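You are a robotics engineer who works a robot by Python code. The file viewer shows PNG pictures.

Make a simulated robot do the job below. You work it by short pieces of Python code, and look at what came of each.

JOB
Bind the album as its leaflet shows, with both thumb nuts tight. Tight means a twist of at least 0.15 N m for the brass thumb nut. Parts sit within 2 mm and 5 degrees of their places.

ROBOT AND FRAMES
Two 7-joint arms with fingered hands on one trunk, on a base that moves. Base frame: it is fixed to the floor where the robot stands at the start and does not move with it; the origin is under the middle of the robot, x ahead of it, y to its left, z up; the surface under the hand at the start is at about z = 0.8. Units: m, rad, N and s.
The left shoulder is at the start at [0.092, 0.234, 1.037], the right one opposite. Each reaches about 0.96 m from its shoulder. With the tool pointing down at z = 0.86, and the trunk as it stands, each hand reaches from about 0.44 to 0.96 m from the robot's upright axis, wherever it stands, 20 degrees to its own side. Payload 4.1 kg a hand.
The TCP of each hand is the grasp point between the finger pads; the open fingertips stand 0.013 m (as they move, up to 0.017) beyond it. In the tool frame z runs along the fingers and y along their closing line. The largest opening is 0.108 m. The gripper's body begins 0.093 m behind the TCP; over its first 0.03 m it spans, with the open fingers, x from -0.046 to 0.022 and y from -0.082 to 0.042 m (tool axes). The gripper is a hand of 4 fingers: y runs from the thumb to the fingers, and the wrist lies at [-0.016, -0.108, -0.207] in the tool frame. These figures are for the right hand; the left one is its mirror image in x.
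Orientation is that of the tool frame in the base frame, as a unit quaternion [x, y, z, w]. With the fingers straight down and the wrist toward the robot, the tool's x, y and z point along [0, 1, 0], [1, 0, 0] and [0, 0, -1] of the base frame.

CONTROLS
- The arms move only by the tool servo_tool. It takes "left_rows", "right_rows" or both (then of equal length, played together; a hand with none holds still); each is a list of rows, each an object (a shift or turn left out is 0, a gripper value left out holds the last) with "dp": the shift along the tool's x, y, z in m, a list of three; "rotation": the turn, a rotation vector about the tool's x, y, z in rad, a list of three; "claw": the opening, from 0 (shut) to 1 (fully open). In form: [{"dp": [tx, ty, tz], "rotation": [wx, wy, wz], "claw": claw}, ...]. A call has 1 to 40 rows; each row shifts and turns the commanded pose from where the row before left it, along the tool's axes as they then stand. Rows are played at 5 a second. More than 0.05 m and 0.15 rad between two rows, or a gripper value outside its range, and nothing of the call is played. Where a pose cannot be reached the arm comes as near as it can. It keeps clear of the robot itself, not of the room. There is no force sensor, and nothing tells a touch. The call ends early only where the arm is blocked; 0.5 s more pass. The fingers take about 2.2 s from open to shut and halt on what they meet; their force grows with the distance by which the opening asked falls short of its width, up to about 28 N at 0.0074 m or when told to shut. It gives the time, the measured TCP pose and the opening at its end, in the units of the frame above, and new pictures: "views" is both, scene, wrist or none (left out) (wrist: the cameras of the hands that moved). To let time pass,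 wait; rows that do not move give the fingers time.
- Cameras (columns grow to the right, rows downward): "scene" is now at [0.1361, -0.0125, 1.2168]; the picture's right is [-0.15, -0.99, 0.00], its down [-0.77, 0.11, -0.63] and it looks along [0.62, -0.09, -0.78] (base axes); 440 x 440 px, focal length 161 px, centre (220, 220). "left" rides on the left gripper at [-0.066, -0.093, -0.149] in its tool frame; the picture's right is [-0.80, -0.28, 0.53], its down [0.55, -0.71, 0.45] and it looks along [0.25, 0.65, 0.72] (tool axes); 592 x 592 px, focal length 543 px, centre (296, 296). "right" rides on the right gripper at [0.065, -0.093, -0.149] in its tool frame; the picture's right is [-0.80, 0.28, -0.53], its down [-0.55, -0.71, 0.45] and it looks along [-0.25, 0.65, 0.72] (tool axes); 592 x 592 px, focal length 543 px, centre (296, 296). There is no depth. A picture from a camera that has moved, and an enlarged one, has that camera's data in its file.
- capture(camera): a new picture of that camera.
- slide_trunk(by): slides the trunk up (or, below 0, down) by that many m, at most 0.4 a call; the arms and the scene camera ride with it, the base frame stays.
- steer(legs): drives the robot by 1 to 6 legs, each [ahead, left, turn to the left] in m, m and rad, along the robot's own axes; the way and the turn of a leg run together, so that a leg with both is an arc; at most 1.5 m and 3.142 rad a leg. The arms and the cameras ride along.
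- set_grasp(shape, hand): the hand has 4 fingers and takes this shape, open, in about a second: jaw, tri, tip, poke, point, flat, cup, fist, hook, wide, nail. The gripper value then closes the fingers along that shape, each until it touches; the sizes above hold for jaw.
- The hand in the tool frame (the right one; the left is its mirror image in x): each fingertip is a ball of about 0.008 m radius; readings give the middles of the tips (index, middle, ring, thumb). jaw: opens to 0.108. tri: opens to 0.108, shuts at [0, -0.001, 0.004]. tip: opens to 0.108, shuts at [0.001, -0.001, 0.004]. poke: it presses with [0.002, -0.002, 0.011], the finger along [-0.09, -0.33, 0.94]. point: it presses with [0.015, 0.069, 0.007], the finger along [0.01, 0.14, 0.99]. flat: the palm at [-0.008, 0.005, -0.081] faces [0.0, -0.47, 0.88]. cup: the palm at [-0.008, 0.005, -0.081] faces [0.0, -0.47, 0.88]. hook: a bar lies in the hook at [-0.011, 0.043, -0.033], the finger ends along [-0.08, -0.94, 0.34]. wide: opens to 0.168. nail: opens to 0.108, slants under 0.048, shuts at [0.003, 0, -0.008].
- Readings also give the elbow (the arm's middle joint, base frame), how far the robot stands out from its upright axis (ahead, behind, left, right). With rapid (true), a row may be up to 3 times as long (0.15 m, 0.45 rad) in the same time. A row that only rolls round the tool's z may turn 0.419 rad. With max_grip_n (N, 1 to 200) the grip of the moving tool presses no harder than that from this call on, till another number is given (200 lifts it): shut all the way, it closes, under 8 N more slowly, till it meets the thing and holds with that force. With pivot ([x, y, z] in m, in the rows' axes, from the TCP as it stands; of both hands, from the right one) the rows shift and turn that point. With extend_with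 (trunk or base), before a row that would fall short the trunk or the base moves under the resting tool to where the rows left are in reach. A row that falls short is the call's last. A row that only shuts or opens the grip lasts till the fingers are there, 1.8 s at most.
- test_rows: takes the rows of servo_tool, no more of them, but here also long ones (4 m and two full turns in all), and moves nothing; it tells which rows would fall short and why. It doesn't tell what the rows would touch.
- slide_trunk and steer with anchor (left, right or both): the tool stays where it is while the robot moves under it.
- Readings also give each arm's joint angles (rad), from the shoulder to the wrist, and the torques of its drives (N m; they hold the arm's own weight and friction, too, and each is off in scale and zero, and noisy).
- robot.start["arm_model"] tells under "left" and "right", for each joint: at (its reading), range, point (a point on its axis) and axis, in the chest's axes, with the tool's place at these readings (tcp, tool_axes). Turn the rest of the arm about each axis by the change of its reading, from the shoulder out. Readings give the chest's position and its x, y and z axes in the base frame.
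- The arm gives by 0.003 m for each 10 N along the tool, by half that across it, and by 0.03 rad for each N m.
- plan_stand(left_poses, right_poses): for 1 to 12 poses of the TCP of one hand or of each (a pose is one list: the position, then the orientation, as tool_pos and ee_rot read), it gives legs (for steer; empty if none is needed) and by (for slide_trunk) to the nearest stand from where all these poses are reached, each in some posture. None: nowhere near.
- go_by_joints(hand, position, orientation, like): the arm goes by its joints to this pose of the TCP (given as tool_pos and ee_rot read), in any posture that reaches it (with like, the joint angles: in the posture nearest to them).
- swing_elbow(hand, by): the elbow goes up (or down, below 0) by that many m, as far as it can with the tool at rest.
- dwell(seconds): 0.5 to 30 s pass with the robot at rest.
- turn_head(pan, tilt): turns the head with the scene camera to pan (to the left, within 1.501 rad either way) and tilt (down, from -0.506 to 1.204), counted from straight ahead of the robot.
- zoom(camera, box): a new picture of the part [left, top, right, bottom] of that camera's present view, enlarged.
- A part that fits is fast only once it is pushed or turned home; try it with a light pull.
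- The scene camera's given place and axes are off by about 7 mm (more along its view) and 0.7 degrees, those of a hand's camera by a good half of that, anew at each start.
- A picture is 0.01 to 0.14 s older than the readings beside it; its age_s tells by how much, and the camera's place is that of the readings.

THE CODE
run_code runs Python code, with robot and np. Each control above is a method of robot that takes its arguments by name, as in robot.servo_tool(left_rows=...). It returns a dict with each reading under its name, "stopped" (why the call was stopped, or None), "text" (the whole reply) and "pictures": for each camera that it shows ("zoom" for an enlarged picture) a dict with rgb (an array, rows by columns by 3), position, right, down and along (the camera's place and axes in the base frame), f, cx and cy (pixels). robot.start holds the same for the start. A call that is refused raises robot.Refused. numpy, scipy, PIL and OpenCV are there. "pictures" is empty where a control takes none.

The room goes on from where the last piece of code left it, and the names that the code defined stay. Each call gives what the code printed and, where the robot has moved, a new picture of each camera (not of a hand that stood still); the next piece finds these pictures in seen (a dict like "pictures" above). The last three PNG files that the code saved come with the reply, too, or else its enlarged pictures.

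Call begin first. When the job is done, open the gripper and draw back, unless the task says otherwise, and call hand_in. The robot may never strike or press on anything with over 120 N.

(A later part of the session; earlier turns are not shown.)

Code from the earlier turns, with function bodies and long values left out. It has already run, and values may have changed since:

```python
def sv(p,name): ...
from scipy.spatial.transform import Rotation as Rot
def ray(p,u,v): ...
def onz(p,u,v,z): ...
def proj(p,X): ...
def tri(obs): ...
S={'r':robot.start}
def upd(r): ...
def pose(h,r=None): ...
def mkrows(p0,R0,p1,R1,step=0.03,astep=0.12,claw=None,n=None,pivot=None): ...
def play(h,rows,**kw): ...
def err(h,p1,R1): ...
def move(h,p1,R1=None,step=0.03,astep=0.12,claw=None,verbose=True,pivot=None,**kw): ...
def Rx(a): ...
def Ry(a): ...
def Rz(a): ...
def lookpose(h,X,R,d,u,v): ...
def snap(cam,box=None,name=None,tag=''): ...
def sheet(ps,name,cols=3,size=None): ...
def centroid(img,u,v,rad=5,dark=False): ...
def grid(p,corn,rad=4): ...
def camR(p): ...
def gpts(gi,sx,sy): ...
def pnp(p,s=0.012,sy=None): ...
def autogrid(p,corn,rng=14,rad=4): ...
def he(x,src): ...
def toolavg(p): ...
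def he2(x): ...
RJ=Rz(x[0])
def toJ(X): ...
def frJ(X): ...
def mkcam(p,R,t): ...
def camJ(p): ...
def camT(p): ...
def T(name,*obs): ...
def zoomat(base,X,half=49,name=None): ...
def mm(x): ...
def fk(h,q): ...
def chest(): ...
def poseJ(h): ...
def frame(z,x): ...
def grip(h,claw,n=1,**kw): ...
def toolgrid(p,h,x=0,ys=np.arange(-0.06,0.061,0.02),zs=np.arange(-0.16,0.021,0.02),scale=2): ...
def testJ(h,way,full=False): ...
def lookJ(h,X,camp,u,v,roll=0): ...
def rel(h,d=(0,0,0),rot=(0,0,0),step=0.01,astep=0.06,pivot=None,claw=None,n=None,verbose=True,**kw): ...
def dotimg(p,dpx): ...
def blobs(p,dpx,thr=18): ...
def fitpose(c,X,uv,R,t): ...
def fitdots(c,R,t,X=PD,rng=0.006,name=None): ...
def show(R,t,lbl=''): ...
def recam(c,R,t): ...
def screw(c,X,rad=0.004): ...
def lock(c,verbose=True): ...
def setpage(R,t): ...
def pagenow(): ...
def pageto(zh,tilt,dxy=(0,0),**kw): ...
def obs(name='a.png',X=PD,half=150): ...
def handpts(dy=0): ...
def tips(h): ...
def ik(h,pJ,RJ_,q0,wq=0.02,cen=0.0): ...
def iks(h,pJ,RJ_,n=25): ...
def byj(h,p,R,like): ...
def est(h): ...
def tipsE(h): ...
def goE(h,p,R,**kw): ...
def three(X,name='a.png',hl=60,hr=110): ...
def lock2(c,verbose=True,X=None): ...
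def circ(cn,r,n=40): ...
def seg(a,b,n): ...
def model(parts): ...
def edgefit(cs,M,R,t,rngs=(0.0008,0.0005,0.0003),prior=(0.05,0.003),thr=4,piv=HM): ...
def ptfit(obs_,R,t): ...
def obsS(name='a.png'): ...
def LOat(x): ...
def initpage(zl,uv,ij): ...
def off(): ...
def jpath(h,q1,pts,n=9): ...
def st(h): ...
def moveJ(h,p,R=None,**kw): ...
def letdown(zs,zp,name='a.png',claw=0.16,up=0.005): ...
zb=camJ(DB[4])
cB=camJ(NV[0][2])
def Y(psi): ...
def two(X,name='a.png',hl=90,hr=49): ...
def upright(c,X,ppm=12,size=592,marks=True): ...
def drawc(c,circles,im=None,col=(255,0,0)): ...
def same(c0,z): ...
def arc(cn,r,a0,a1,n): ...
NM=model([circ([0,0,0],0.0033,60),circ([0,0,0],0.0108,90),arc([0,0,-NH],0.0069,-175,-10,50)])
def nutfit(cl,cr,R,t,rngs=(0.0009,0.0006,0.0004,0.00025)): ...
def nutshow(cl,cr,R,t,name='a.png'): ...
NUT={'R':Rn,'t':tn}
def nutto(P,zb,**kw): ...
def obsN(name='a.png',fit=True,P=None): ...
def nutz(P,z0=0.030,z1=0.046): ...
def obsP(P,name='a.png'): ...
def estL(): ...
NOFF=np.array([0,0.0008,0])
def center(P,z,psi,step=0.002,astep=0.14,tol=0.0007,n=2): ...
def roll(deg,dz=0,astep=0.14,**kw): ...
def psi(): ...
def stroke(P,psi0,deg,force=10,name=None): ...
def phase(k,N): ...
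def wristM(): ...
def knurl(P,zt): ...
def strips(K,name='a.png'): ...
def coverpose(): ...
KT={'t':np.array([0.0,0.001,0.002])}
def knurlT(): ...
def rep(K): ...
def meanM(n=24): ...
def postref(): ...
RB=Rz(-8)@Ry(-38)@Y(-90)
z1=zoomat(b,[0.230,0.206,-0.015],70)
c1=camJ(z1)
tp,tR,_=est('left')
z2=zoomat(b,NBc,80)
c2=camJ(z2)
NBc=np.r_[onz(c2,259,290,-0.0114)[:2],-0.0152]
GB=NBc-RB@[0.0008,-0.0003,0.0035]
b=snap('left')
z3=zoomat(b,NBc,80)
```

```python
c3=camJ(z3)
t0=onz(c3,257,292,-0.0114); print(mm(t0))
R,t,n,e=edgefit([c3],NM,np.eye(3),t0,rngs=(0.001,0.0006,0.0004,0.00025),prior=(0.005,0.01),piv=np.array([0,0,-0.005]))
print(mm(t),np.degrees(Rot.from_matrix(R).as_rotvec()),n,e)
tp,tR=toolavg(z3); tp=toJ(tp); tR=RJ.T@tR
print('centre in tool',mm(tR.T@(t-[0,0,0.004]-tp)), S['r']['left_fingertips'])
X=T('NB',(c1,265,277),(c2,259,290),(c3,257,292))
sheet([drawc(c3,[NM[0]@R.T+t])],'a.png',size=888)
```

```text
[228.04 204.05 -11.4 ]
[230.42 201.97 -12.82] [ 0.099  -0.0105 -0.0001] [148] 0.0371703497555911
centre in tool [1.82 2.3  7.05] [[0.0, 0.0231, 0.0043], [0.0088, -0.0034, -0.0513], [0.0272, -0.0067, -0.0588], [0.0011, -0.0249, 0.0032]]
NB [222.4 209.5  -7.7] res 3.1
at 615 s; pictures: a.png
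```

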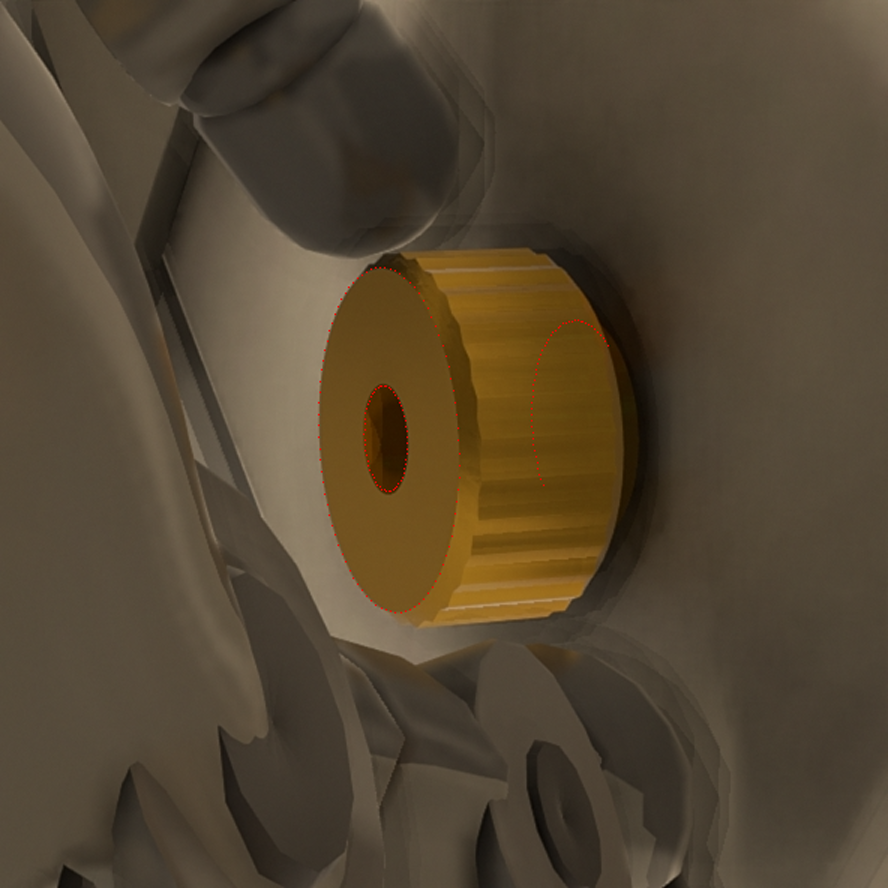

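```python
rel('left',[0.0015,-0.0022,-0.0004],step=0.002)
grip('left',0.0,max_grip_n=7)
b=snap('left'); z4=zoomat(b,NBc,80); sheet([b,z4],'a.png'); print(mm(tipsE('left')))
```

```text
left J [226.72 204.01 -12.36] err [0.2 0.1 1. ] [0. 0. 0.] open 0.0345 t 616.0
left opening 0.012 [[-0.0001, 0.0159, 0.005], [0.0082, -0.0049, -0.0519], [0.0266, -0.0076, -0.0601], [0.0013, -0.018, 0.0044]]
[[227.35 186.21 -15.49]
 [201.84 210.92  34.29]
 [211.52 212.36  52.11]
 [232.73 219.69 -14.26]]
at 617 s; pictures: scene, left, a.png
```

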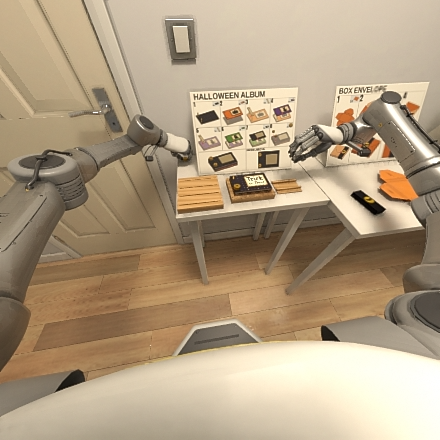

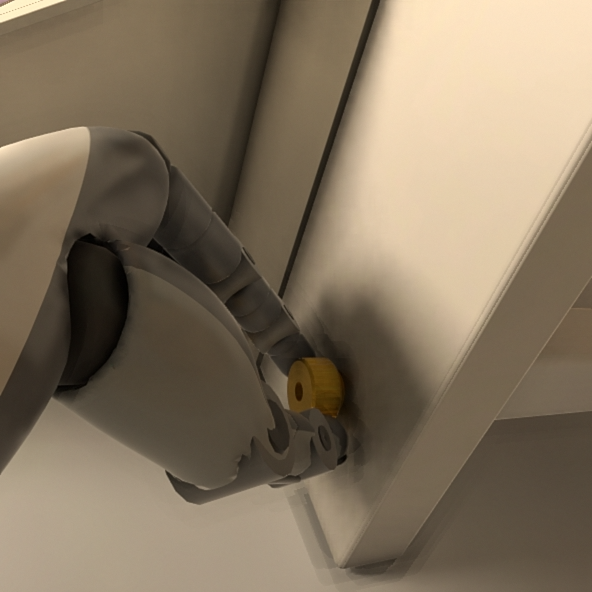

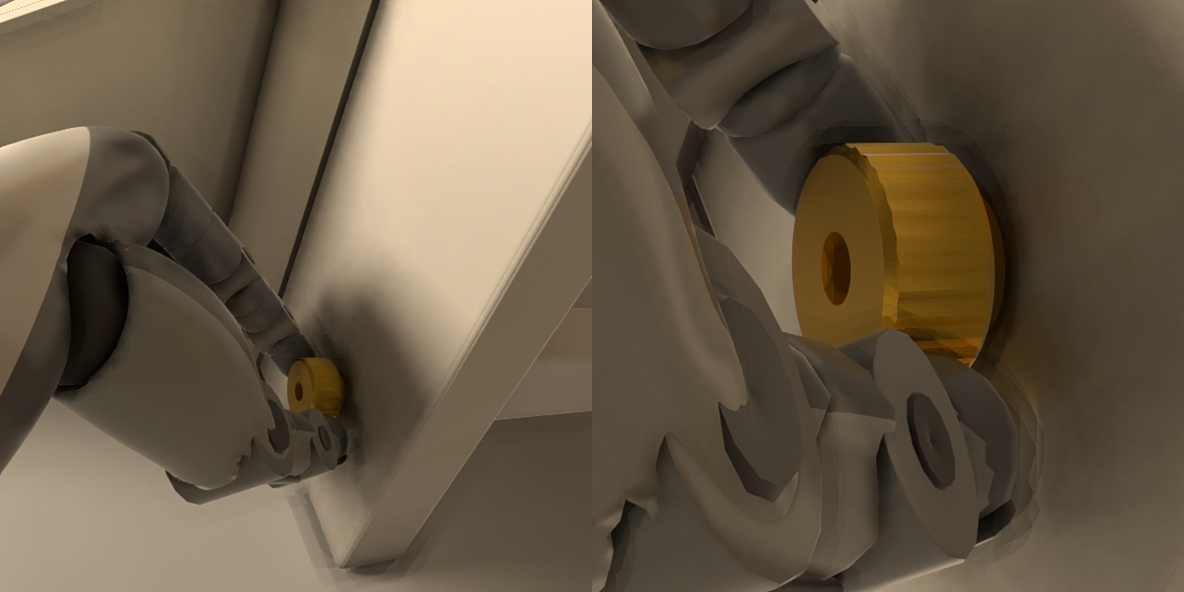

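```python
rel('left',[-0.002,0,0.005],step=0.002)
b=snap('left'); z5=snap('left',[230,310,390,470]); sheet([z4,z5],'a.png'); print(S['r']['left_fingertips'])
```

```text
left J [224.69 202.58  -7.16] err [ 0.2  0.6 -1.1] [ 0.17  0.11 -0.08] open 0.011 t 619.1
[[-0.0015, 0.0148, 0.005], [0.009, -0.0044, -0.0578], [0.0267, -0.0059, -0.0668], [0.0013, -0.018, 0.0044]]
at 619 s; pictures: scene, left, a.png
```

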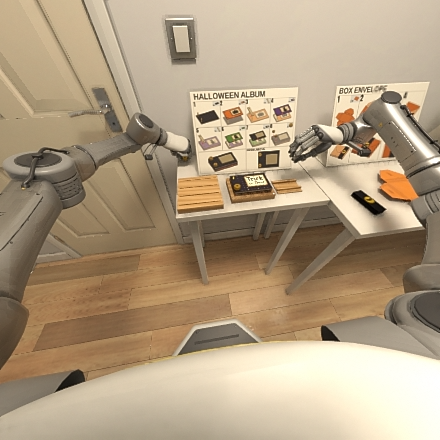

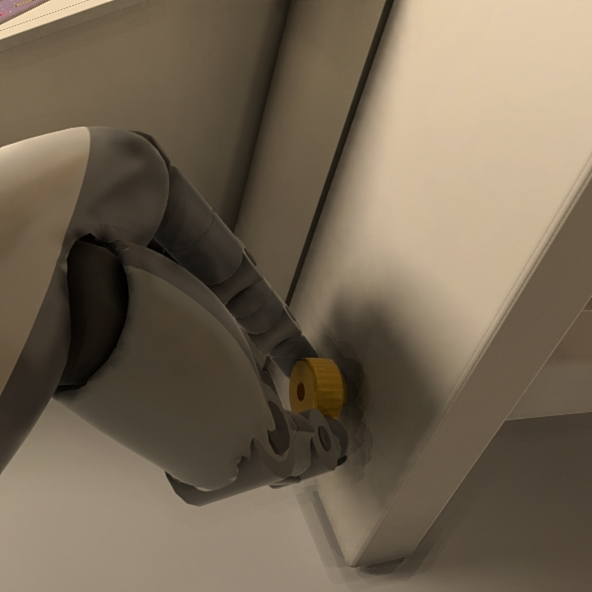

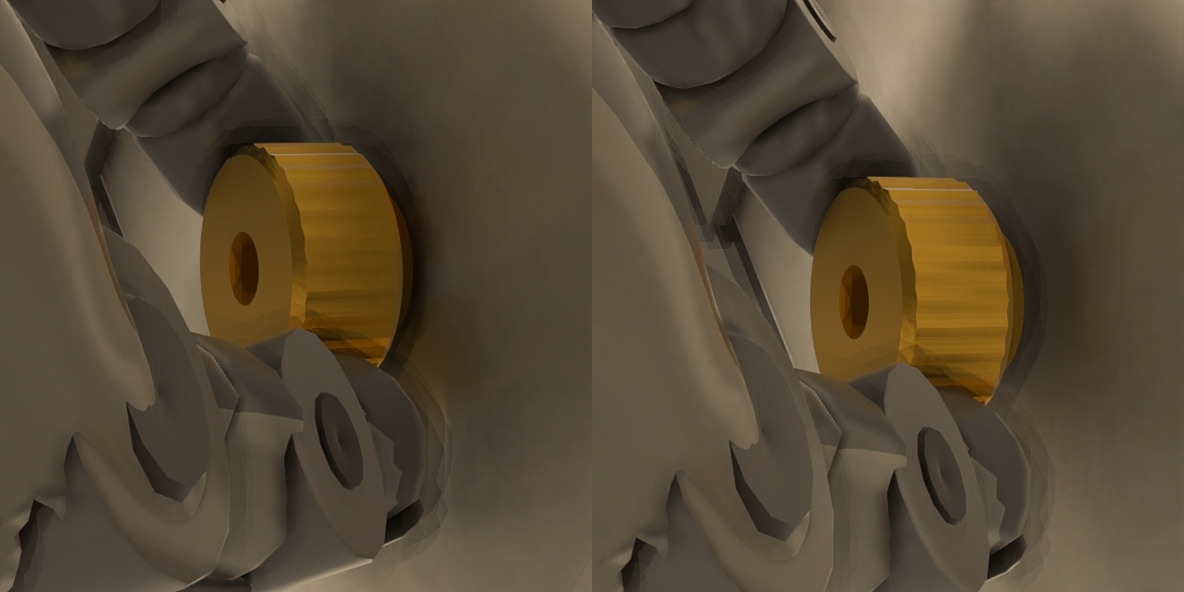

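```python
rel('left',[-0.045,0.002,0.003],step=0.006)
b1=snap('left')
rel('left',[-0.045,0.002,0.0],step=0.006); st('left')
b=snap('left'); z6=snap('left',[230,310,390,470]); sheet([b1,z6],'a.png'); print(S['r']['left_fingertips'])
```

```text
left J [178.67 205.69  -3.96] err [-1.   1.1  0.2] [0. 0. 0.] open 0.0111 t 621.3
left J [132.34 207.22  -4.56] err [-1.3 -0.5 -0.6] [0. 0. 0.] open 0.0111 t 623.5
left [132.34 207.22  -4.56] [ 1.48   0.829 -1.593  1.239 -0.803  0.494  1.475] elbow [-0.214  0.556  0.225]
[[-0.0015, 0.0148, 0.005], [0.009, -0.0044, -0.0578], [0.0273, -0.0056, -0.0659], [0.0013, -0.018, 0.0044]]
at 623 s; pictures: scene, left, a.png
```

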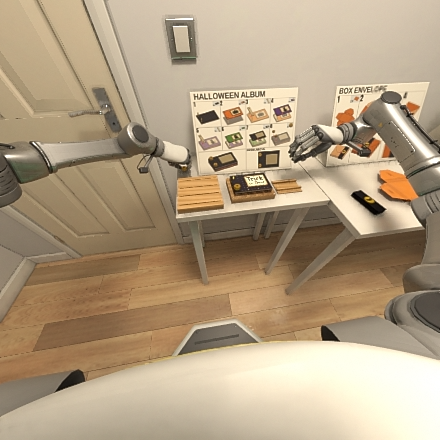

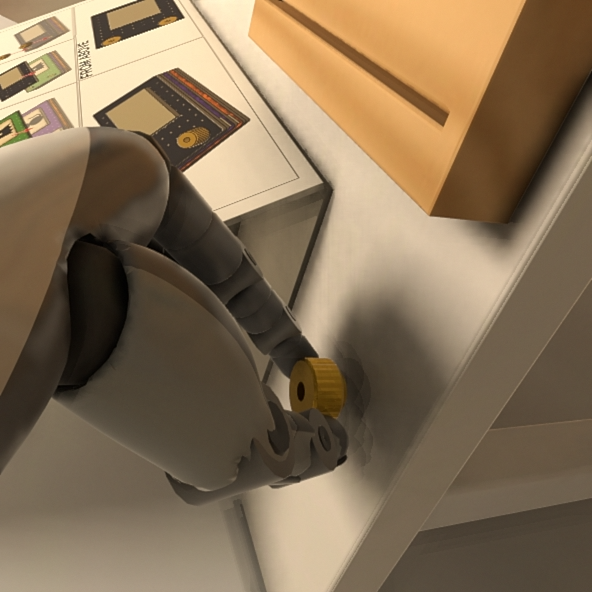

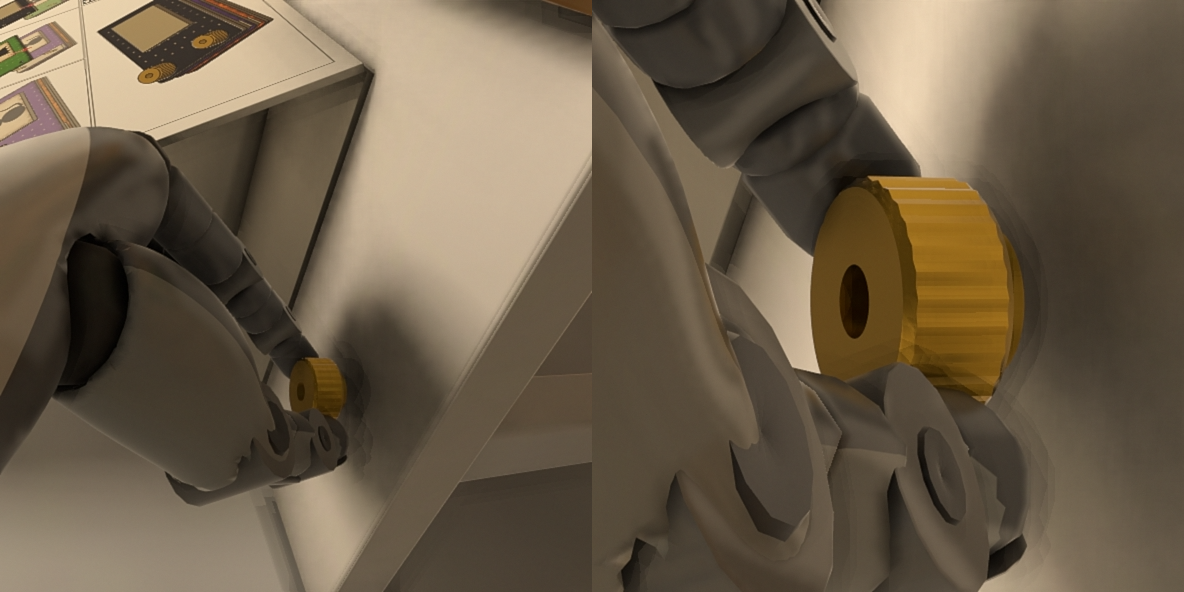

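```python
p=poseJ('left')[0]
rel('left',[0.002,0,-0.0128-p[2]],step=0.002)
z7=snap('left',[230,310,390,470])
grip('left',0.30)
z8=snap('left',[230,310,390,470]); sheet([z7,z8],'a.png'); st('left')
```

```text
left J [134.   208.03 -10.36] err [-0.3  0.8  2.4] [-0.14  0.03  0.07] open 0.0111 t 624.7
left opening 0.0329 [[-0.0002, 0.0248, 0.0056], [0.0101, -0.0046, -0.0511], [0.027, -0.0061, -0.0595], [0.0021, -0.0247, 0.0027]]
left [134.24 207.76 -10.66] [ 1.464  0.82  -1.59   1.229 -0.801  0.49   1.461] elbow [-0.211  0.556  0.22 ]
at 626 s; pictures: scene, left, a.png
```

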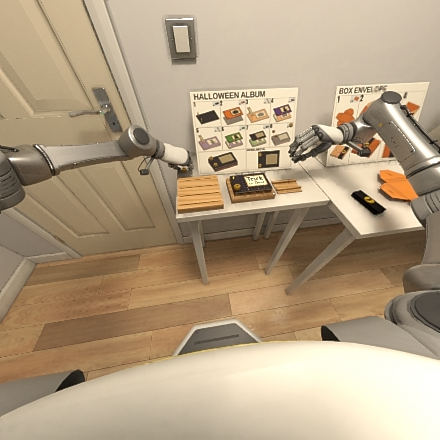

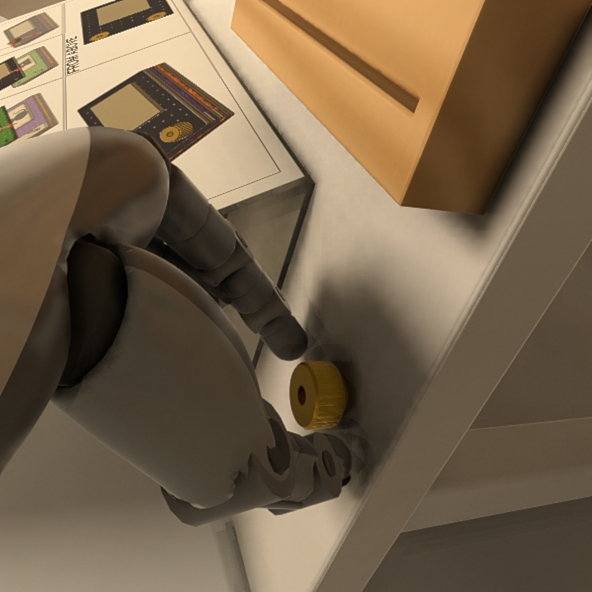

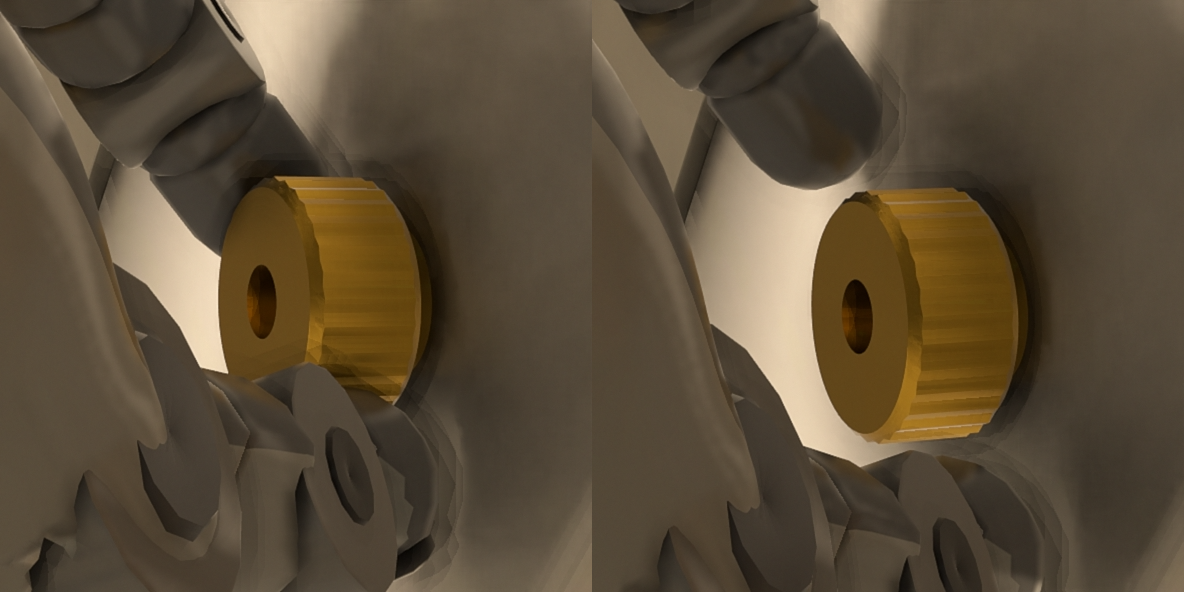

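```python
c8=camJ(z8)
t0=onz(c8,265,316,-0.0112); print(mm(t0))
R,t,n,e=edgefit([c8],NM,np.eye(3),t0,rngs=(0.001,0.0006,0.0004,0.00025),prior=(0.005,0.01),piv=np.array([0,0,-0.005]))
print(mm(t),n,e); N2=t.copy()
rel('left',-RB[:,2]*0.02+[0,0,0.004],step=0.005)
rel('left',[-0.06,0.02,0.06],step=0.015); st('left')
print(testJ('left',[([0.05,0.22,0.09],Y(-60)),([0.05,0.22,0.09],Y(-15)),([0.136,0.206,0.03],Y(-15)),([0.136,0.206,-0.011],Y(-15))],True))
```

```text
[136.25 207.12 -11.2 ]
[137.41 206.13 -11.91] [151] 0.037940997682592875
left J [123.58 209.32   6.94] err [ 1.5 -0.2 -2.2] [0. 0. 0.] open 0.0327 t 627.9
left J [ 63.76 228.36  67.64] err [ 0.2 -1.   0.7] [ 0.14 -0.03 -0.07] open 0.0322 t 629.5
left [ 63.76 228.36  67.64] [ 1.642  1.035 -1.672  1.55  -0.881  0.459  1.689] elbow [-0.251  0.602  0.298]
[2, 4, 5, 6] left hand would fall short: row 4, 5, 6 (row 4: joint 3, 7 at its end (1 is at the shoulder); short by 0.002 m and 0.227 rad; another posture of the arm reaches the last pose; with extend_with the robot looks for a place from which the rows are in reach)
left fingertips at the last pose, as now bent (base frame): [[0.658, 0.116, 0.809], [0.629, 0.126, 0.865], [0.627, 0.143, 0.874], [0.608, 0.118, 0.811]]
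False
at 630 s; pictures: scene, left
```

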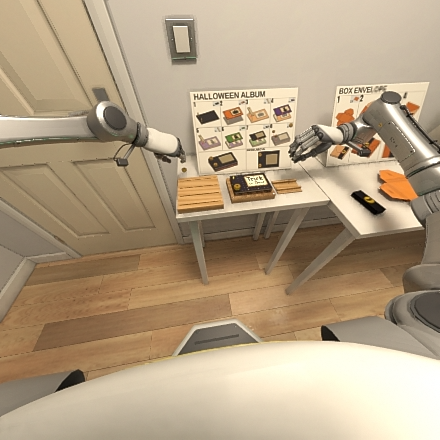

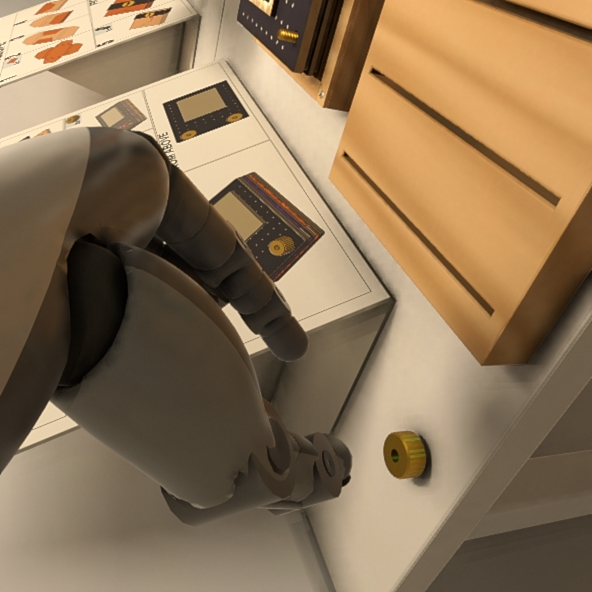

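```python
b=snap('left'); zN=zoomat(b,N2,49); cN=camJ(zN)
rel('left',[-0.04,0.0,0.06],step=0.015); st('left')
qn=[1.41,0.68,-1.26,1.52,1.02,-1.14,0.98]
q1,e,m,el=ik('left',[0.02,0.22,0.13],Y(-15),qn); print(q1.round(2),e,m,el)
HP=[[0,0.03,0.01],[0,-0.03,0.01],[0.05,0.05,-0.09],[-0.03,0.05,-0.09],[-0.066,-0.093,-0.149],[0.016,-0.108,-0.207]]
jpath('left',q1,HP)
sheet([zN],'a.png')
```

```text
left J [ 23.7  228.98 130.54] err [-0.1  0.6  2.9] [-0.14  0.03  0.07] open 0.0322 t 631.2
left [ 23.7  228.98 130.54] [ 1.784  1.124 -1.7    1.672 -0.906  0.497  1.822] elbow [-0.28   0.62   0.344]
[ 1.54  0.9  -1.15  1.94  1.17 -1.38  1.16] 9.837313024285699e-05 0.5706757450200151 [-0.223   0.5681  0.2668]
0.0 tcp [0.02  0.229 0.133] min [-0.111  0.182  0.125] max [0.03  0.352 0.305] elbow [-0.28  0.62  0.34]
0.12 tcp [0.024 0.168 0.196] min [-0.112  0.136  0.18 ] max [0.033 0.333 0.321] elbow [-0.27  0.61  0.34]
0.25 tcp [0.039 0.138 0.254] min [-0.109  0.108  0.232] max [0.046 0.319 0.366] elbow [-0.26  0.6   0.33]
0.38 tcp [0.064 0.134 0.294] min [-0.101  0.109  0.267] max [0.075 0.308 0.402] elbow [-0.25  0.6   0.32]
0.5 tcp [0.089 0.147 0.303] min [-0.089  0.127  0.274] max [0.107 0.298 0.407] elbow [-0.25  0.59  0.31]
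0.62 tcp [0.106 0.168 0.282] min [-0.08   0.15   0.254] max [0.13  0.29  0.384] elbow [-0.24  0.59  0.3 ]
0.75 tcp [0.103 0.187 0.237] min [-0.078  0.165  0.212] max [0.131 0.282 0.352] elbow [-0.23  0.58  0.29]
0.88 tcp [0.074 0.204 0.181] min [-0.078  0.174  0.163] max [0.109 0.273 0.346] elbow [-0.23  0.57  0.28]
1.0 tcp [0.02 0.22 0.13] min [-0.087  0.178  0.12 ] max [0.081 0.263 0.337] elbow [-0.22  0.57  0.27]
at 631 s; pictures: scene, left, a.png
```

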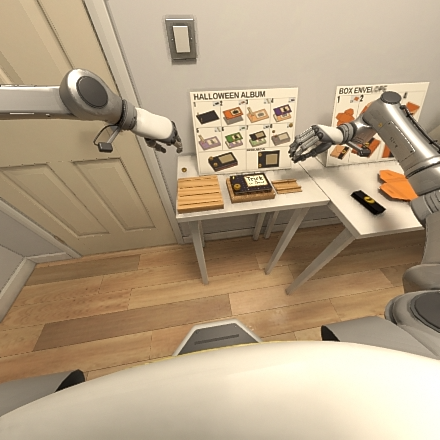

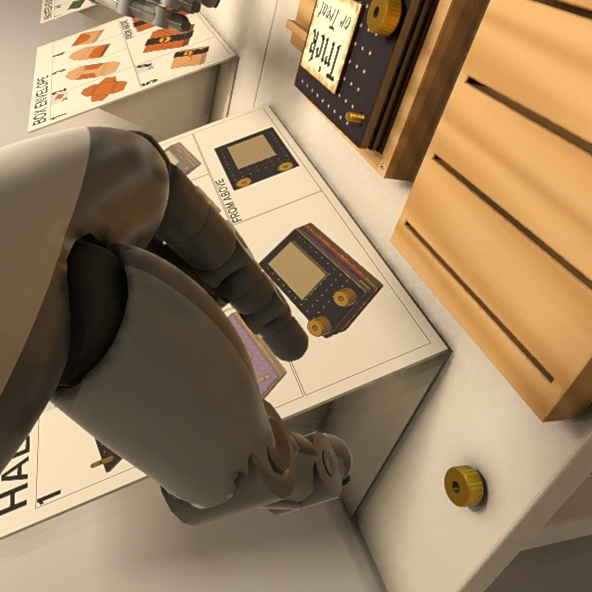

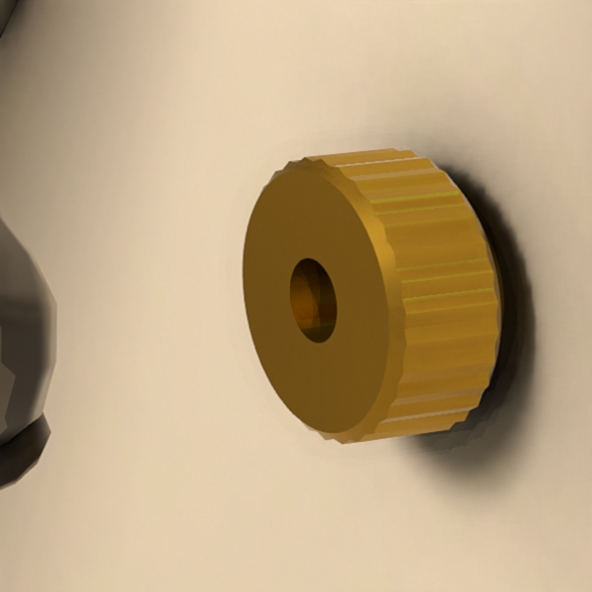

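```python
byj('left',[0.02,0.22,0.13],Y(-15),q1)
upd(robot.set_grasp(shape='tri',hand='left'))
grip('left',0.32)
print(testJ('left',[([0.137,0.206,0.06],Y(-15)),([0.137,0.206,-0.011],Y(-15))],True))
moveJ('left',[0.10,0.21,0.06],Y(-15),step=0.015); st('left')
```

```text
[ 19.21 219.4  130.04] [1.532, 0.897, -1.127, 1.958, 1.171, -1.4, 1.161]
left opening 0.0325 [[-0.0103, 0.0243, 0.005], [0.0105, 0.0238, 0.0045], [0.0263, -0.008, -0.0589], [0.0021, -0.0255, 0.003]]
[1, 2] every row is in reach
left fingertips at the last pose, as now bent (base frame): [[0.658, 0.106, 0.81], [0.658, 0.126, 0.811], [0.626, 0.143, 0.874], [0.608, 0.118, 0.812]]
True
left at [0.5984 0.1105 0.8862] err mm [0.7 0.9 1.2] deg [0.16 0.16 0.26] open 0.0325 t 639.5
left [100.9  210.74  61.24] [ 1.449  0.75  -1.203  1.669  1.052 -1.253  1.033] elbow [-0.2    0.532  0.223]
at 640 s; pictures: scene, left
```

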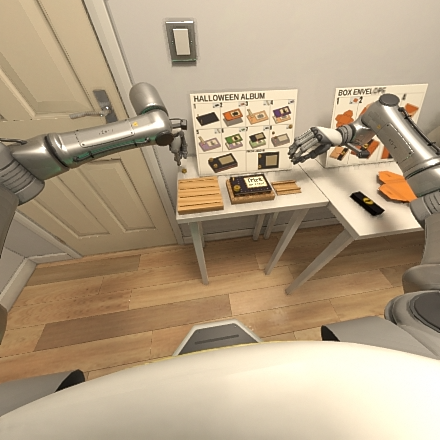

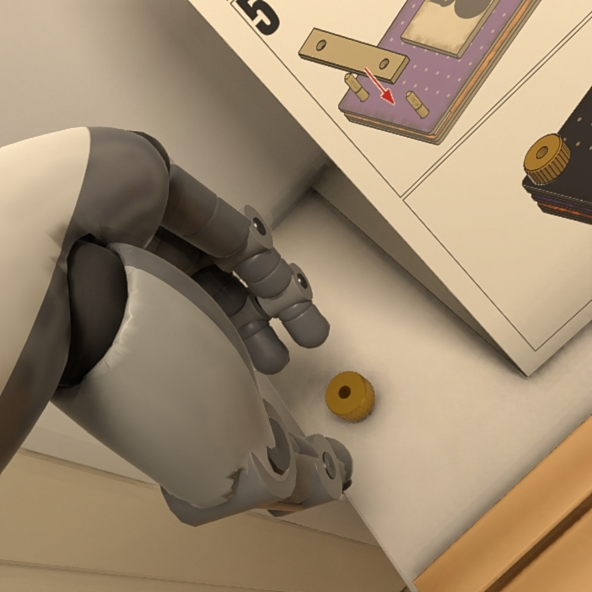

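```python
b=snap('left'); zM=zoomat(b,N2,49); cM=camJ(zM)
goE('left',[0.136,0.206,0.022],Y(-15),step=0.008)
b=snap('left'); zM2=zoomat(b,N2,70); cM2=camJ(zM2)
sheet([zM,zM2],'a.png'); print(proj(cM,N2),proj(cM2,N2),proj(cN,N2))
```

```text
left J [135.17 206.58  21.54] err [-0.7  0.2 -1. ] [0.06 0.07 0.25] open 0.0325 t 641.3
[297.0944 294.6474] [294.6003 296.769 ] [293.8053 294.0673]
at 641 s; pictures: scene, left, a.png
```

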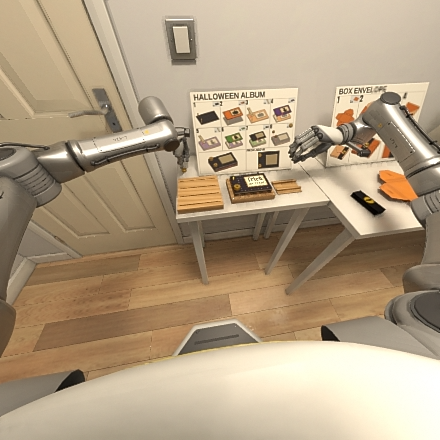

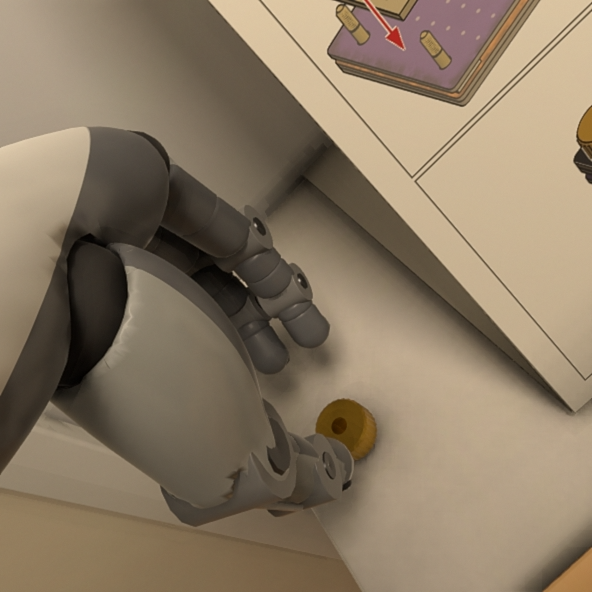

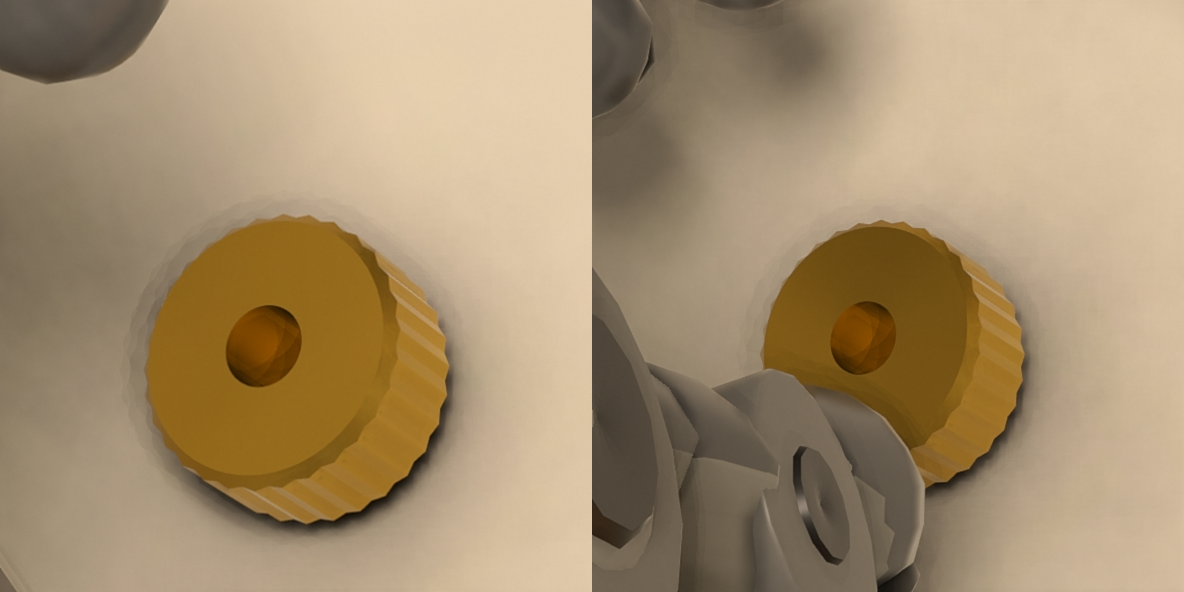

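```python
for c,u,v in ((cM,264,346),(cM2,271,338)):
    t0=onz(c,u,v,-0.0115); 
    R,t,n,e=edgefit([c],NM,np.eye(3),t0,rngs=(0.001,0.0006,0.0004,0.00025),prior=(0.005,0.01),piv=np.array([0,0,-0.005]))
    print(mm(t0),mm(t),n,round(e,3))
X=T('N2',(cM,264,346),(cM2,271,338)); X=T('N2',(cM,264,346),(cM2,271,338),(cN,313,300),(c8,265,316))
N2=onz(cM2,271,338,-0.0115)
goE('left',np.r_[N2[:2],0.000]-Y(-15)@NOFF,Y(-15),step=0.004)
b=snap('left'); zM3=zoomat(b,N2,80); cM3=camJ(zM3); sheet([zM3],'a.png'); print(mm(tipsE('left')))
```

```text
[135.87 210.78 -11.5 ] [127.57 208.72   1.32] [151] 0.111
[135.79 210.15 -11.5 ] [131.27 208.49  -3.9 ] [119] 0.07
N2 [139.9 211.7 -17.9] res 2.6
N2 [134.  209.8  -9.6] res 10.3
left J [136.38 210.4    0.14] err [ 1.6 -0.4  0.4] [-0.13 -0.01 -0.08] open 0.0325 t 643.1
[[156.91 194.27  -4.38]
 [161.82 214.49  -3.92]
 [135.13 238.15  59.39]
 [112.03 219.17  -2.49]]
at 643 s; pictures: scene, left, a.png
```

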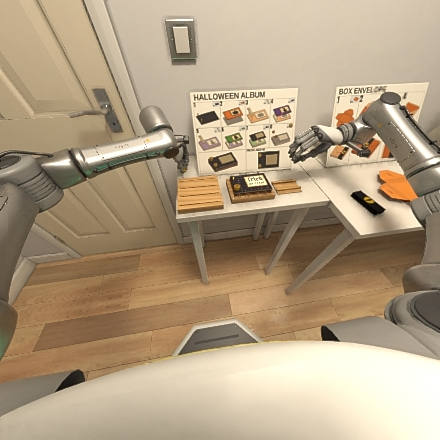

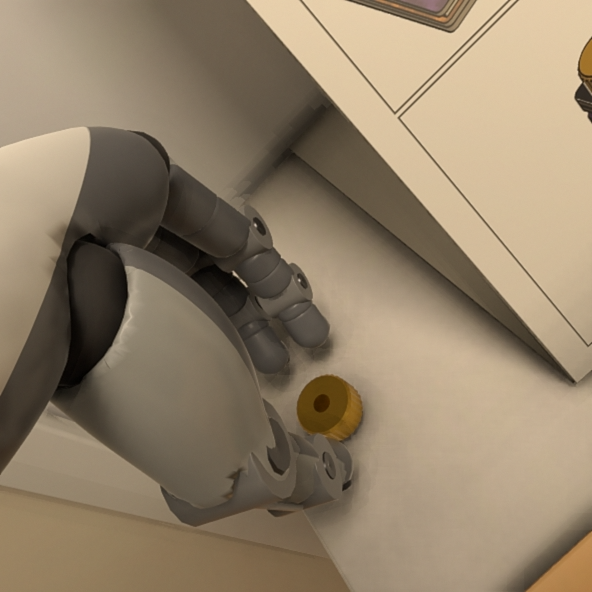

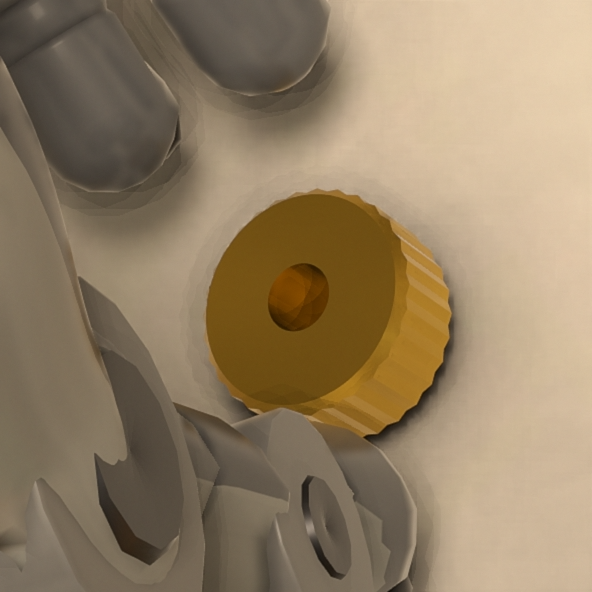

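```python
print(mm(onz(cM3,298,297,-0.0115)))
X=T('N2',(cM,264,346),(cM2,271,338),(cM3,298,297))
N2=onz(cM3,298,297,-0.0112)
goE('left',np.r_[N2[:2],-0.0100]-Y(-15)@NOFF,Y(-15),step=0.003)
z9=snap('left',[226,314,386,474]); c9=camT(z9)
W=[circ([0,0.0008,0],0.0033,60)[0],circ([0,0.0008,0],0.0106,90)[0]]
sheet([drawc(c9,W)],'a.png',size=888); print(mm(tipsE('left'))); print(KT)
```

```text
[135.41 210.14 -11.5 ]
N2 [140.5 211.8 -19. ] res 3.0
left J [132.49 209.77 -10.06] err [-2.2 -0.4  0.4] [-0.14 -0.07 -0.03] open 0.0325 t 644.1
[[153.37 193.45 -15.06]
 [158.29 213.67 -14.57]
 [131.59 237.24  48.77]
 [108.5  218.35 -13.15]]
{'t': array([0.0002, 0.0006, 0.002 ])}
at 644 s; pictures: scene, left, a.png
```

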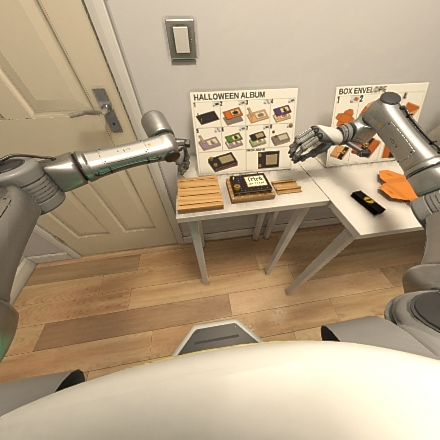

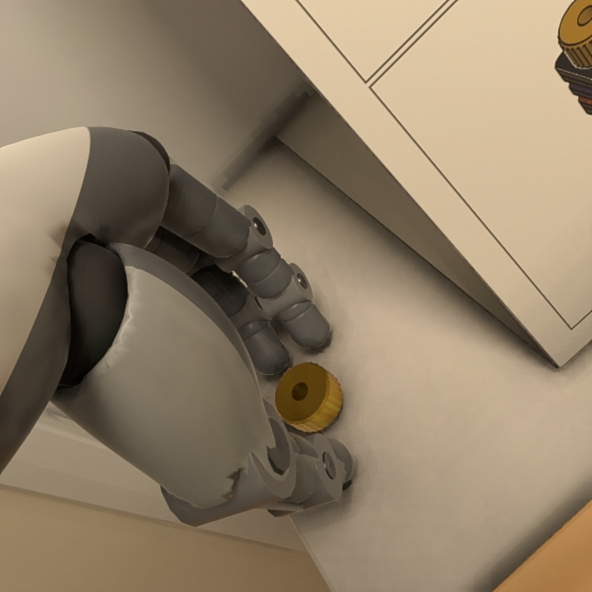

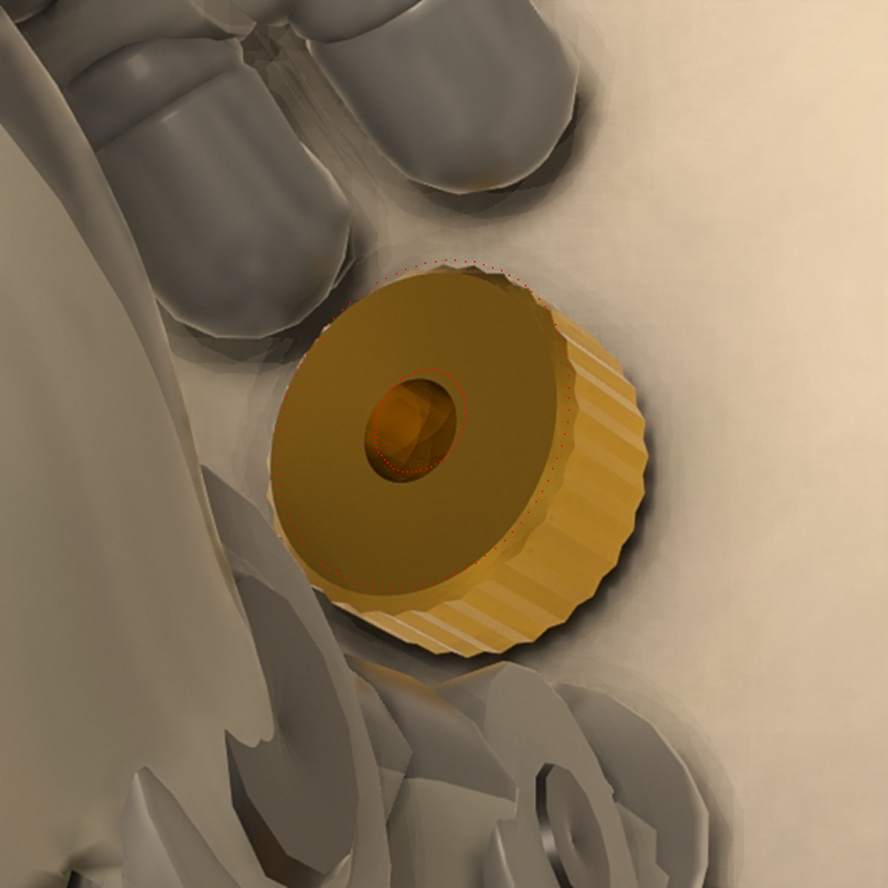

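```python
rel('left',[0.0012,0.0005,-0.0003],step=0.002)
grip('left',0.0,max_grip_n=10)
z9=snap('left',[226,314,386,474]); c9=camT(z9)
rel('left',[0,0,0.008],step=0.003)
z10=snap('left',[226,314,386,474]); c10=camT(z10)
sheet([drawc(c9,W),drawc(c10,W)],'a.png'); print(S['r']['left_fingertips'])
```

```text
left J [134.62 211.17  -9.96] err [0.9 0.9 0.4] [0. 0. 0.] open 0.0325 t 644.6
left opening 0.0129 [[-0.0101, 0.0138, 0.0047], [0.0091, 0.0141, 0.0038], [0.027, -0.0069, -0.0644], [0.0007, -0.0152, 0.0035]]
left J [134.11 211.62  -2.86] err [-0.4  0.6 -0.9] [0. 0. 0.] open 0.013 t 647.2
[[-0.0102, 0.0142, 0.0041], [0.0102, 0.0143, 0.0038], [0.0287, -0.0048, -0.0707], [-0.0002, -0.0164, 0.0023]]
at 647 s; pictures: scene, left, a.png
```

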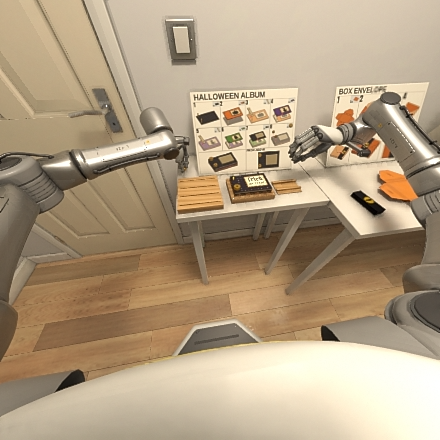

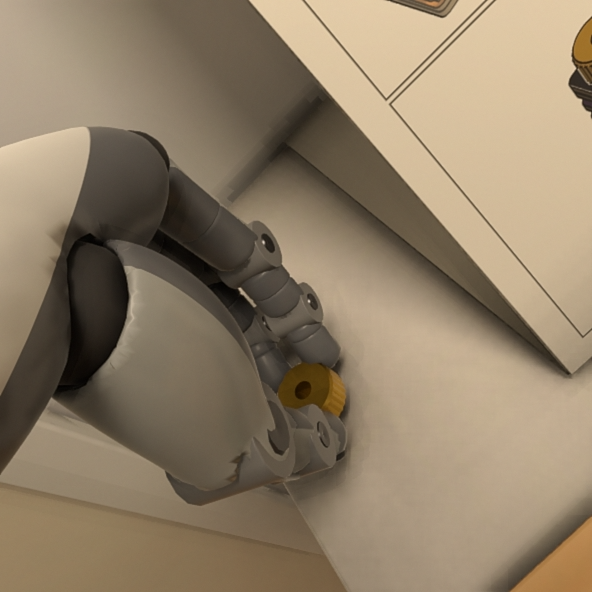

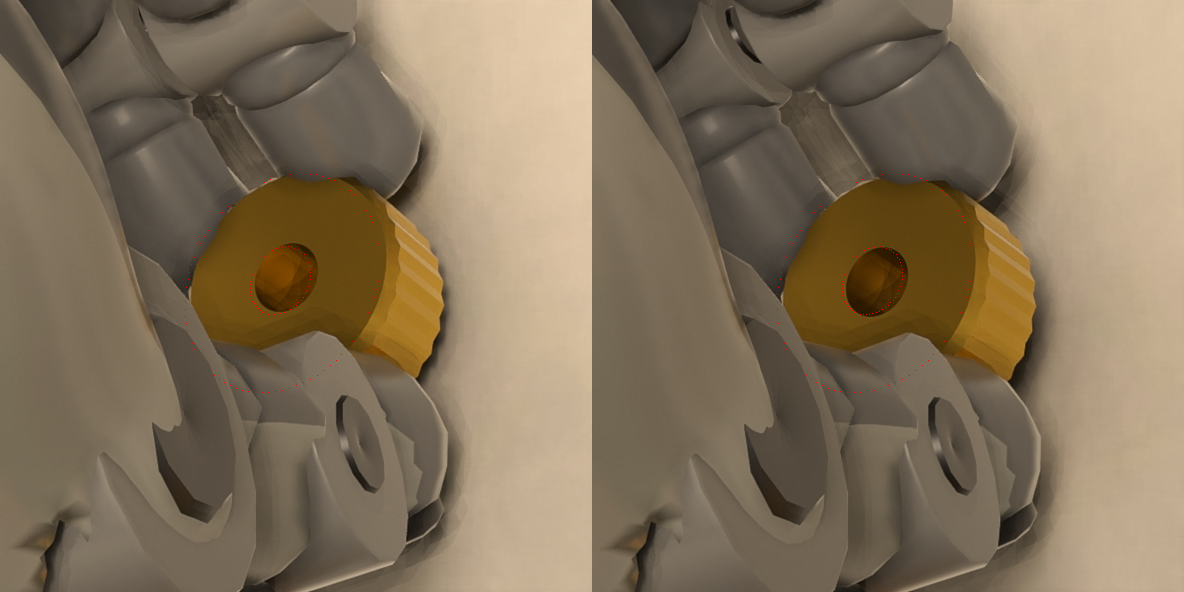

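```python
PBc=np.array([-0.0097,0.0167])
way=[([0.11,0.21,0.06],Y(-15)),([0.0,0.15,0.11],Y(0)),([-0.0097,0.0167,0.09],Y(30)),([-0.0097,0.0167,0.058],Y(30))]
if testJ('left',way):
    for p,R in way[:-1]: moveJ('left',p,R,step=0.015,astep=0.06)
    goE('left',np.r_[PBc,0.060]-Y(30)@NOFF,Y(30),step=0.006)
    st('left'); st('right')
    za,zb2=two([-0.0097,0.0167,0.045],hl=90,hr=60)
```

```text
[1, 2, 4, 5] every row is in reach
left at [0.6077 0.1111 0.8857] err mm [ 0.3 -1.   0.7] deg [-0.08 -0.08 -0.06] open 0.0131 t 648.9
left at [0.5168 0.0252 0.9348] err mm [ 0.5 -0.9 -0.2] deg [0.12 0.34 0.06] open 0.013 t 651.4
left at [ 0.5399 -0.105   0.9151] err mm [-0.9  0.3  0.1] deg [ 0.17 -0.19 -0.17] open 0.0136 t 653.7
left J [-8.78 16.65 60.54] err [1.5 0.8 0.4] [-0.21 -0.29  0.26] open 0.0137 t 655.4
left [-8.78 16.65 60.54] [ 1.798  0.262 -1.438  1.534  1.236 -1.751  2.143] elbow [-0.189  0.316  0.287]
right [ -32.88 -198.39   94.54] [ 0.833  1.161 -0.358  1.229  2.628 -1.588 -1.379] elbow [-0.359 -0.397  0.134]
at 655 s; pictures: scene, left, a.png
```

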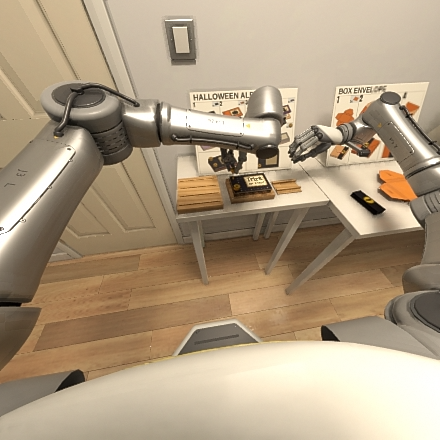

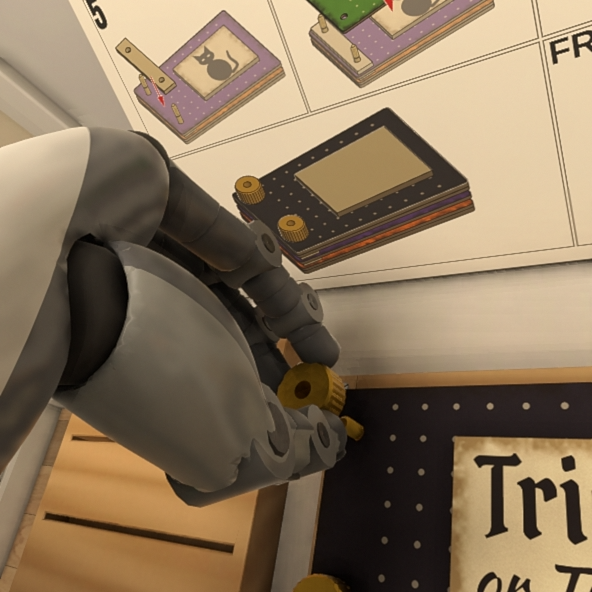

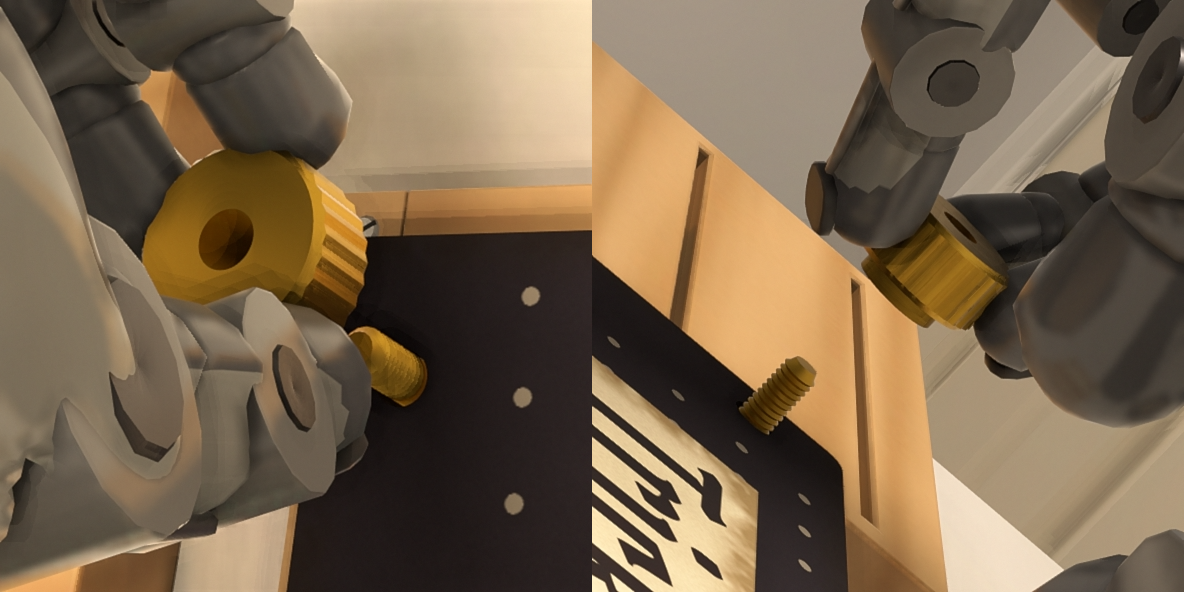

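```python
b=snap('left'); zl=zoomat(b,[-0.02,-0.01,0.02],150); cl0=lock2(camJ(zl))
b=snap('right'); zr=zoomat(b,[-0.045,0.0,0.02],80); cr0=lock2(camJ(zr))
cl=same(cl0,za); cr=same(cr0,zb2)
X=T('nut top',(cl,226,239),(cr,366,225))
NUT['R']=np.eye(3); NUT['t']=X
obsN('b.png')
cl,cr,cl0,cr0=NUT['c']
b=snap('left'); zp=zoomat(b,np.r_[PBc,0.024],49); cp=same(cl0,zp)
b=snap('right'); zq=zoomat(b,np.r_[PBc,0.024],49); cq=same(cr0,zq)
W=[circ(np.r_[PBc,z],0.003,40)[0] for z in (0.0187,0.0235,0.0282)]+[circ(np.r_[PBc,0.0295],0.002,30)[0]]
sheet([drawc(cp,W),drawc(upright(cq,np.r_[PBc,0.026]),W)],'a.png',size=888)
```

```text
left lock pts 17 corr [ 1.52 -0.4   0.5 ] rms 0.25
right lock pts 12 corr [ 1.18 -1.1   0.28] rms 0.26
nut top [-7.  16.7 60.8] res 2.4
nut top [-6.83 16.84 60.7 ] bottom [-7.08 16.65 46.7 ] lean [1.03 0.76] [132, 161] 0.072
at 655 s; pictures: b.png, a.png
```

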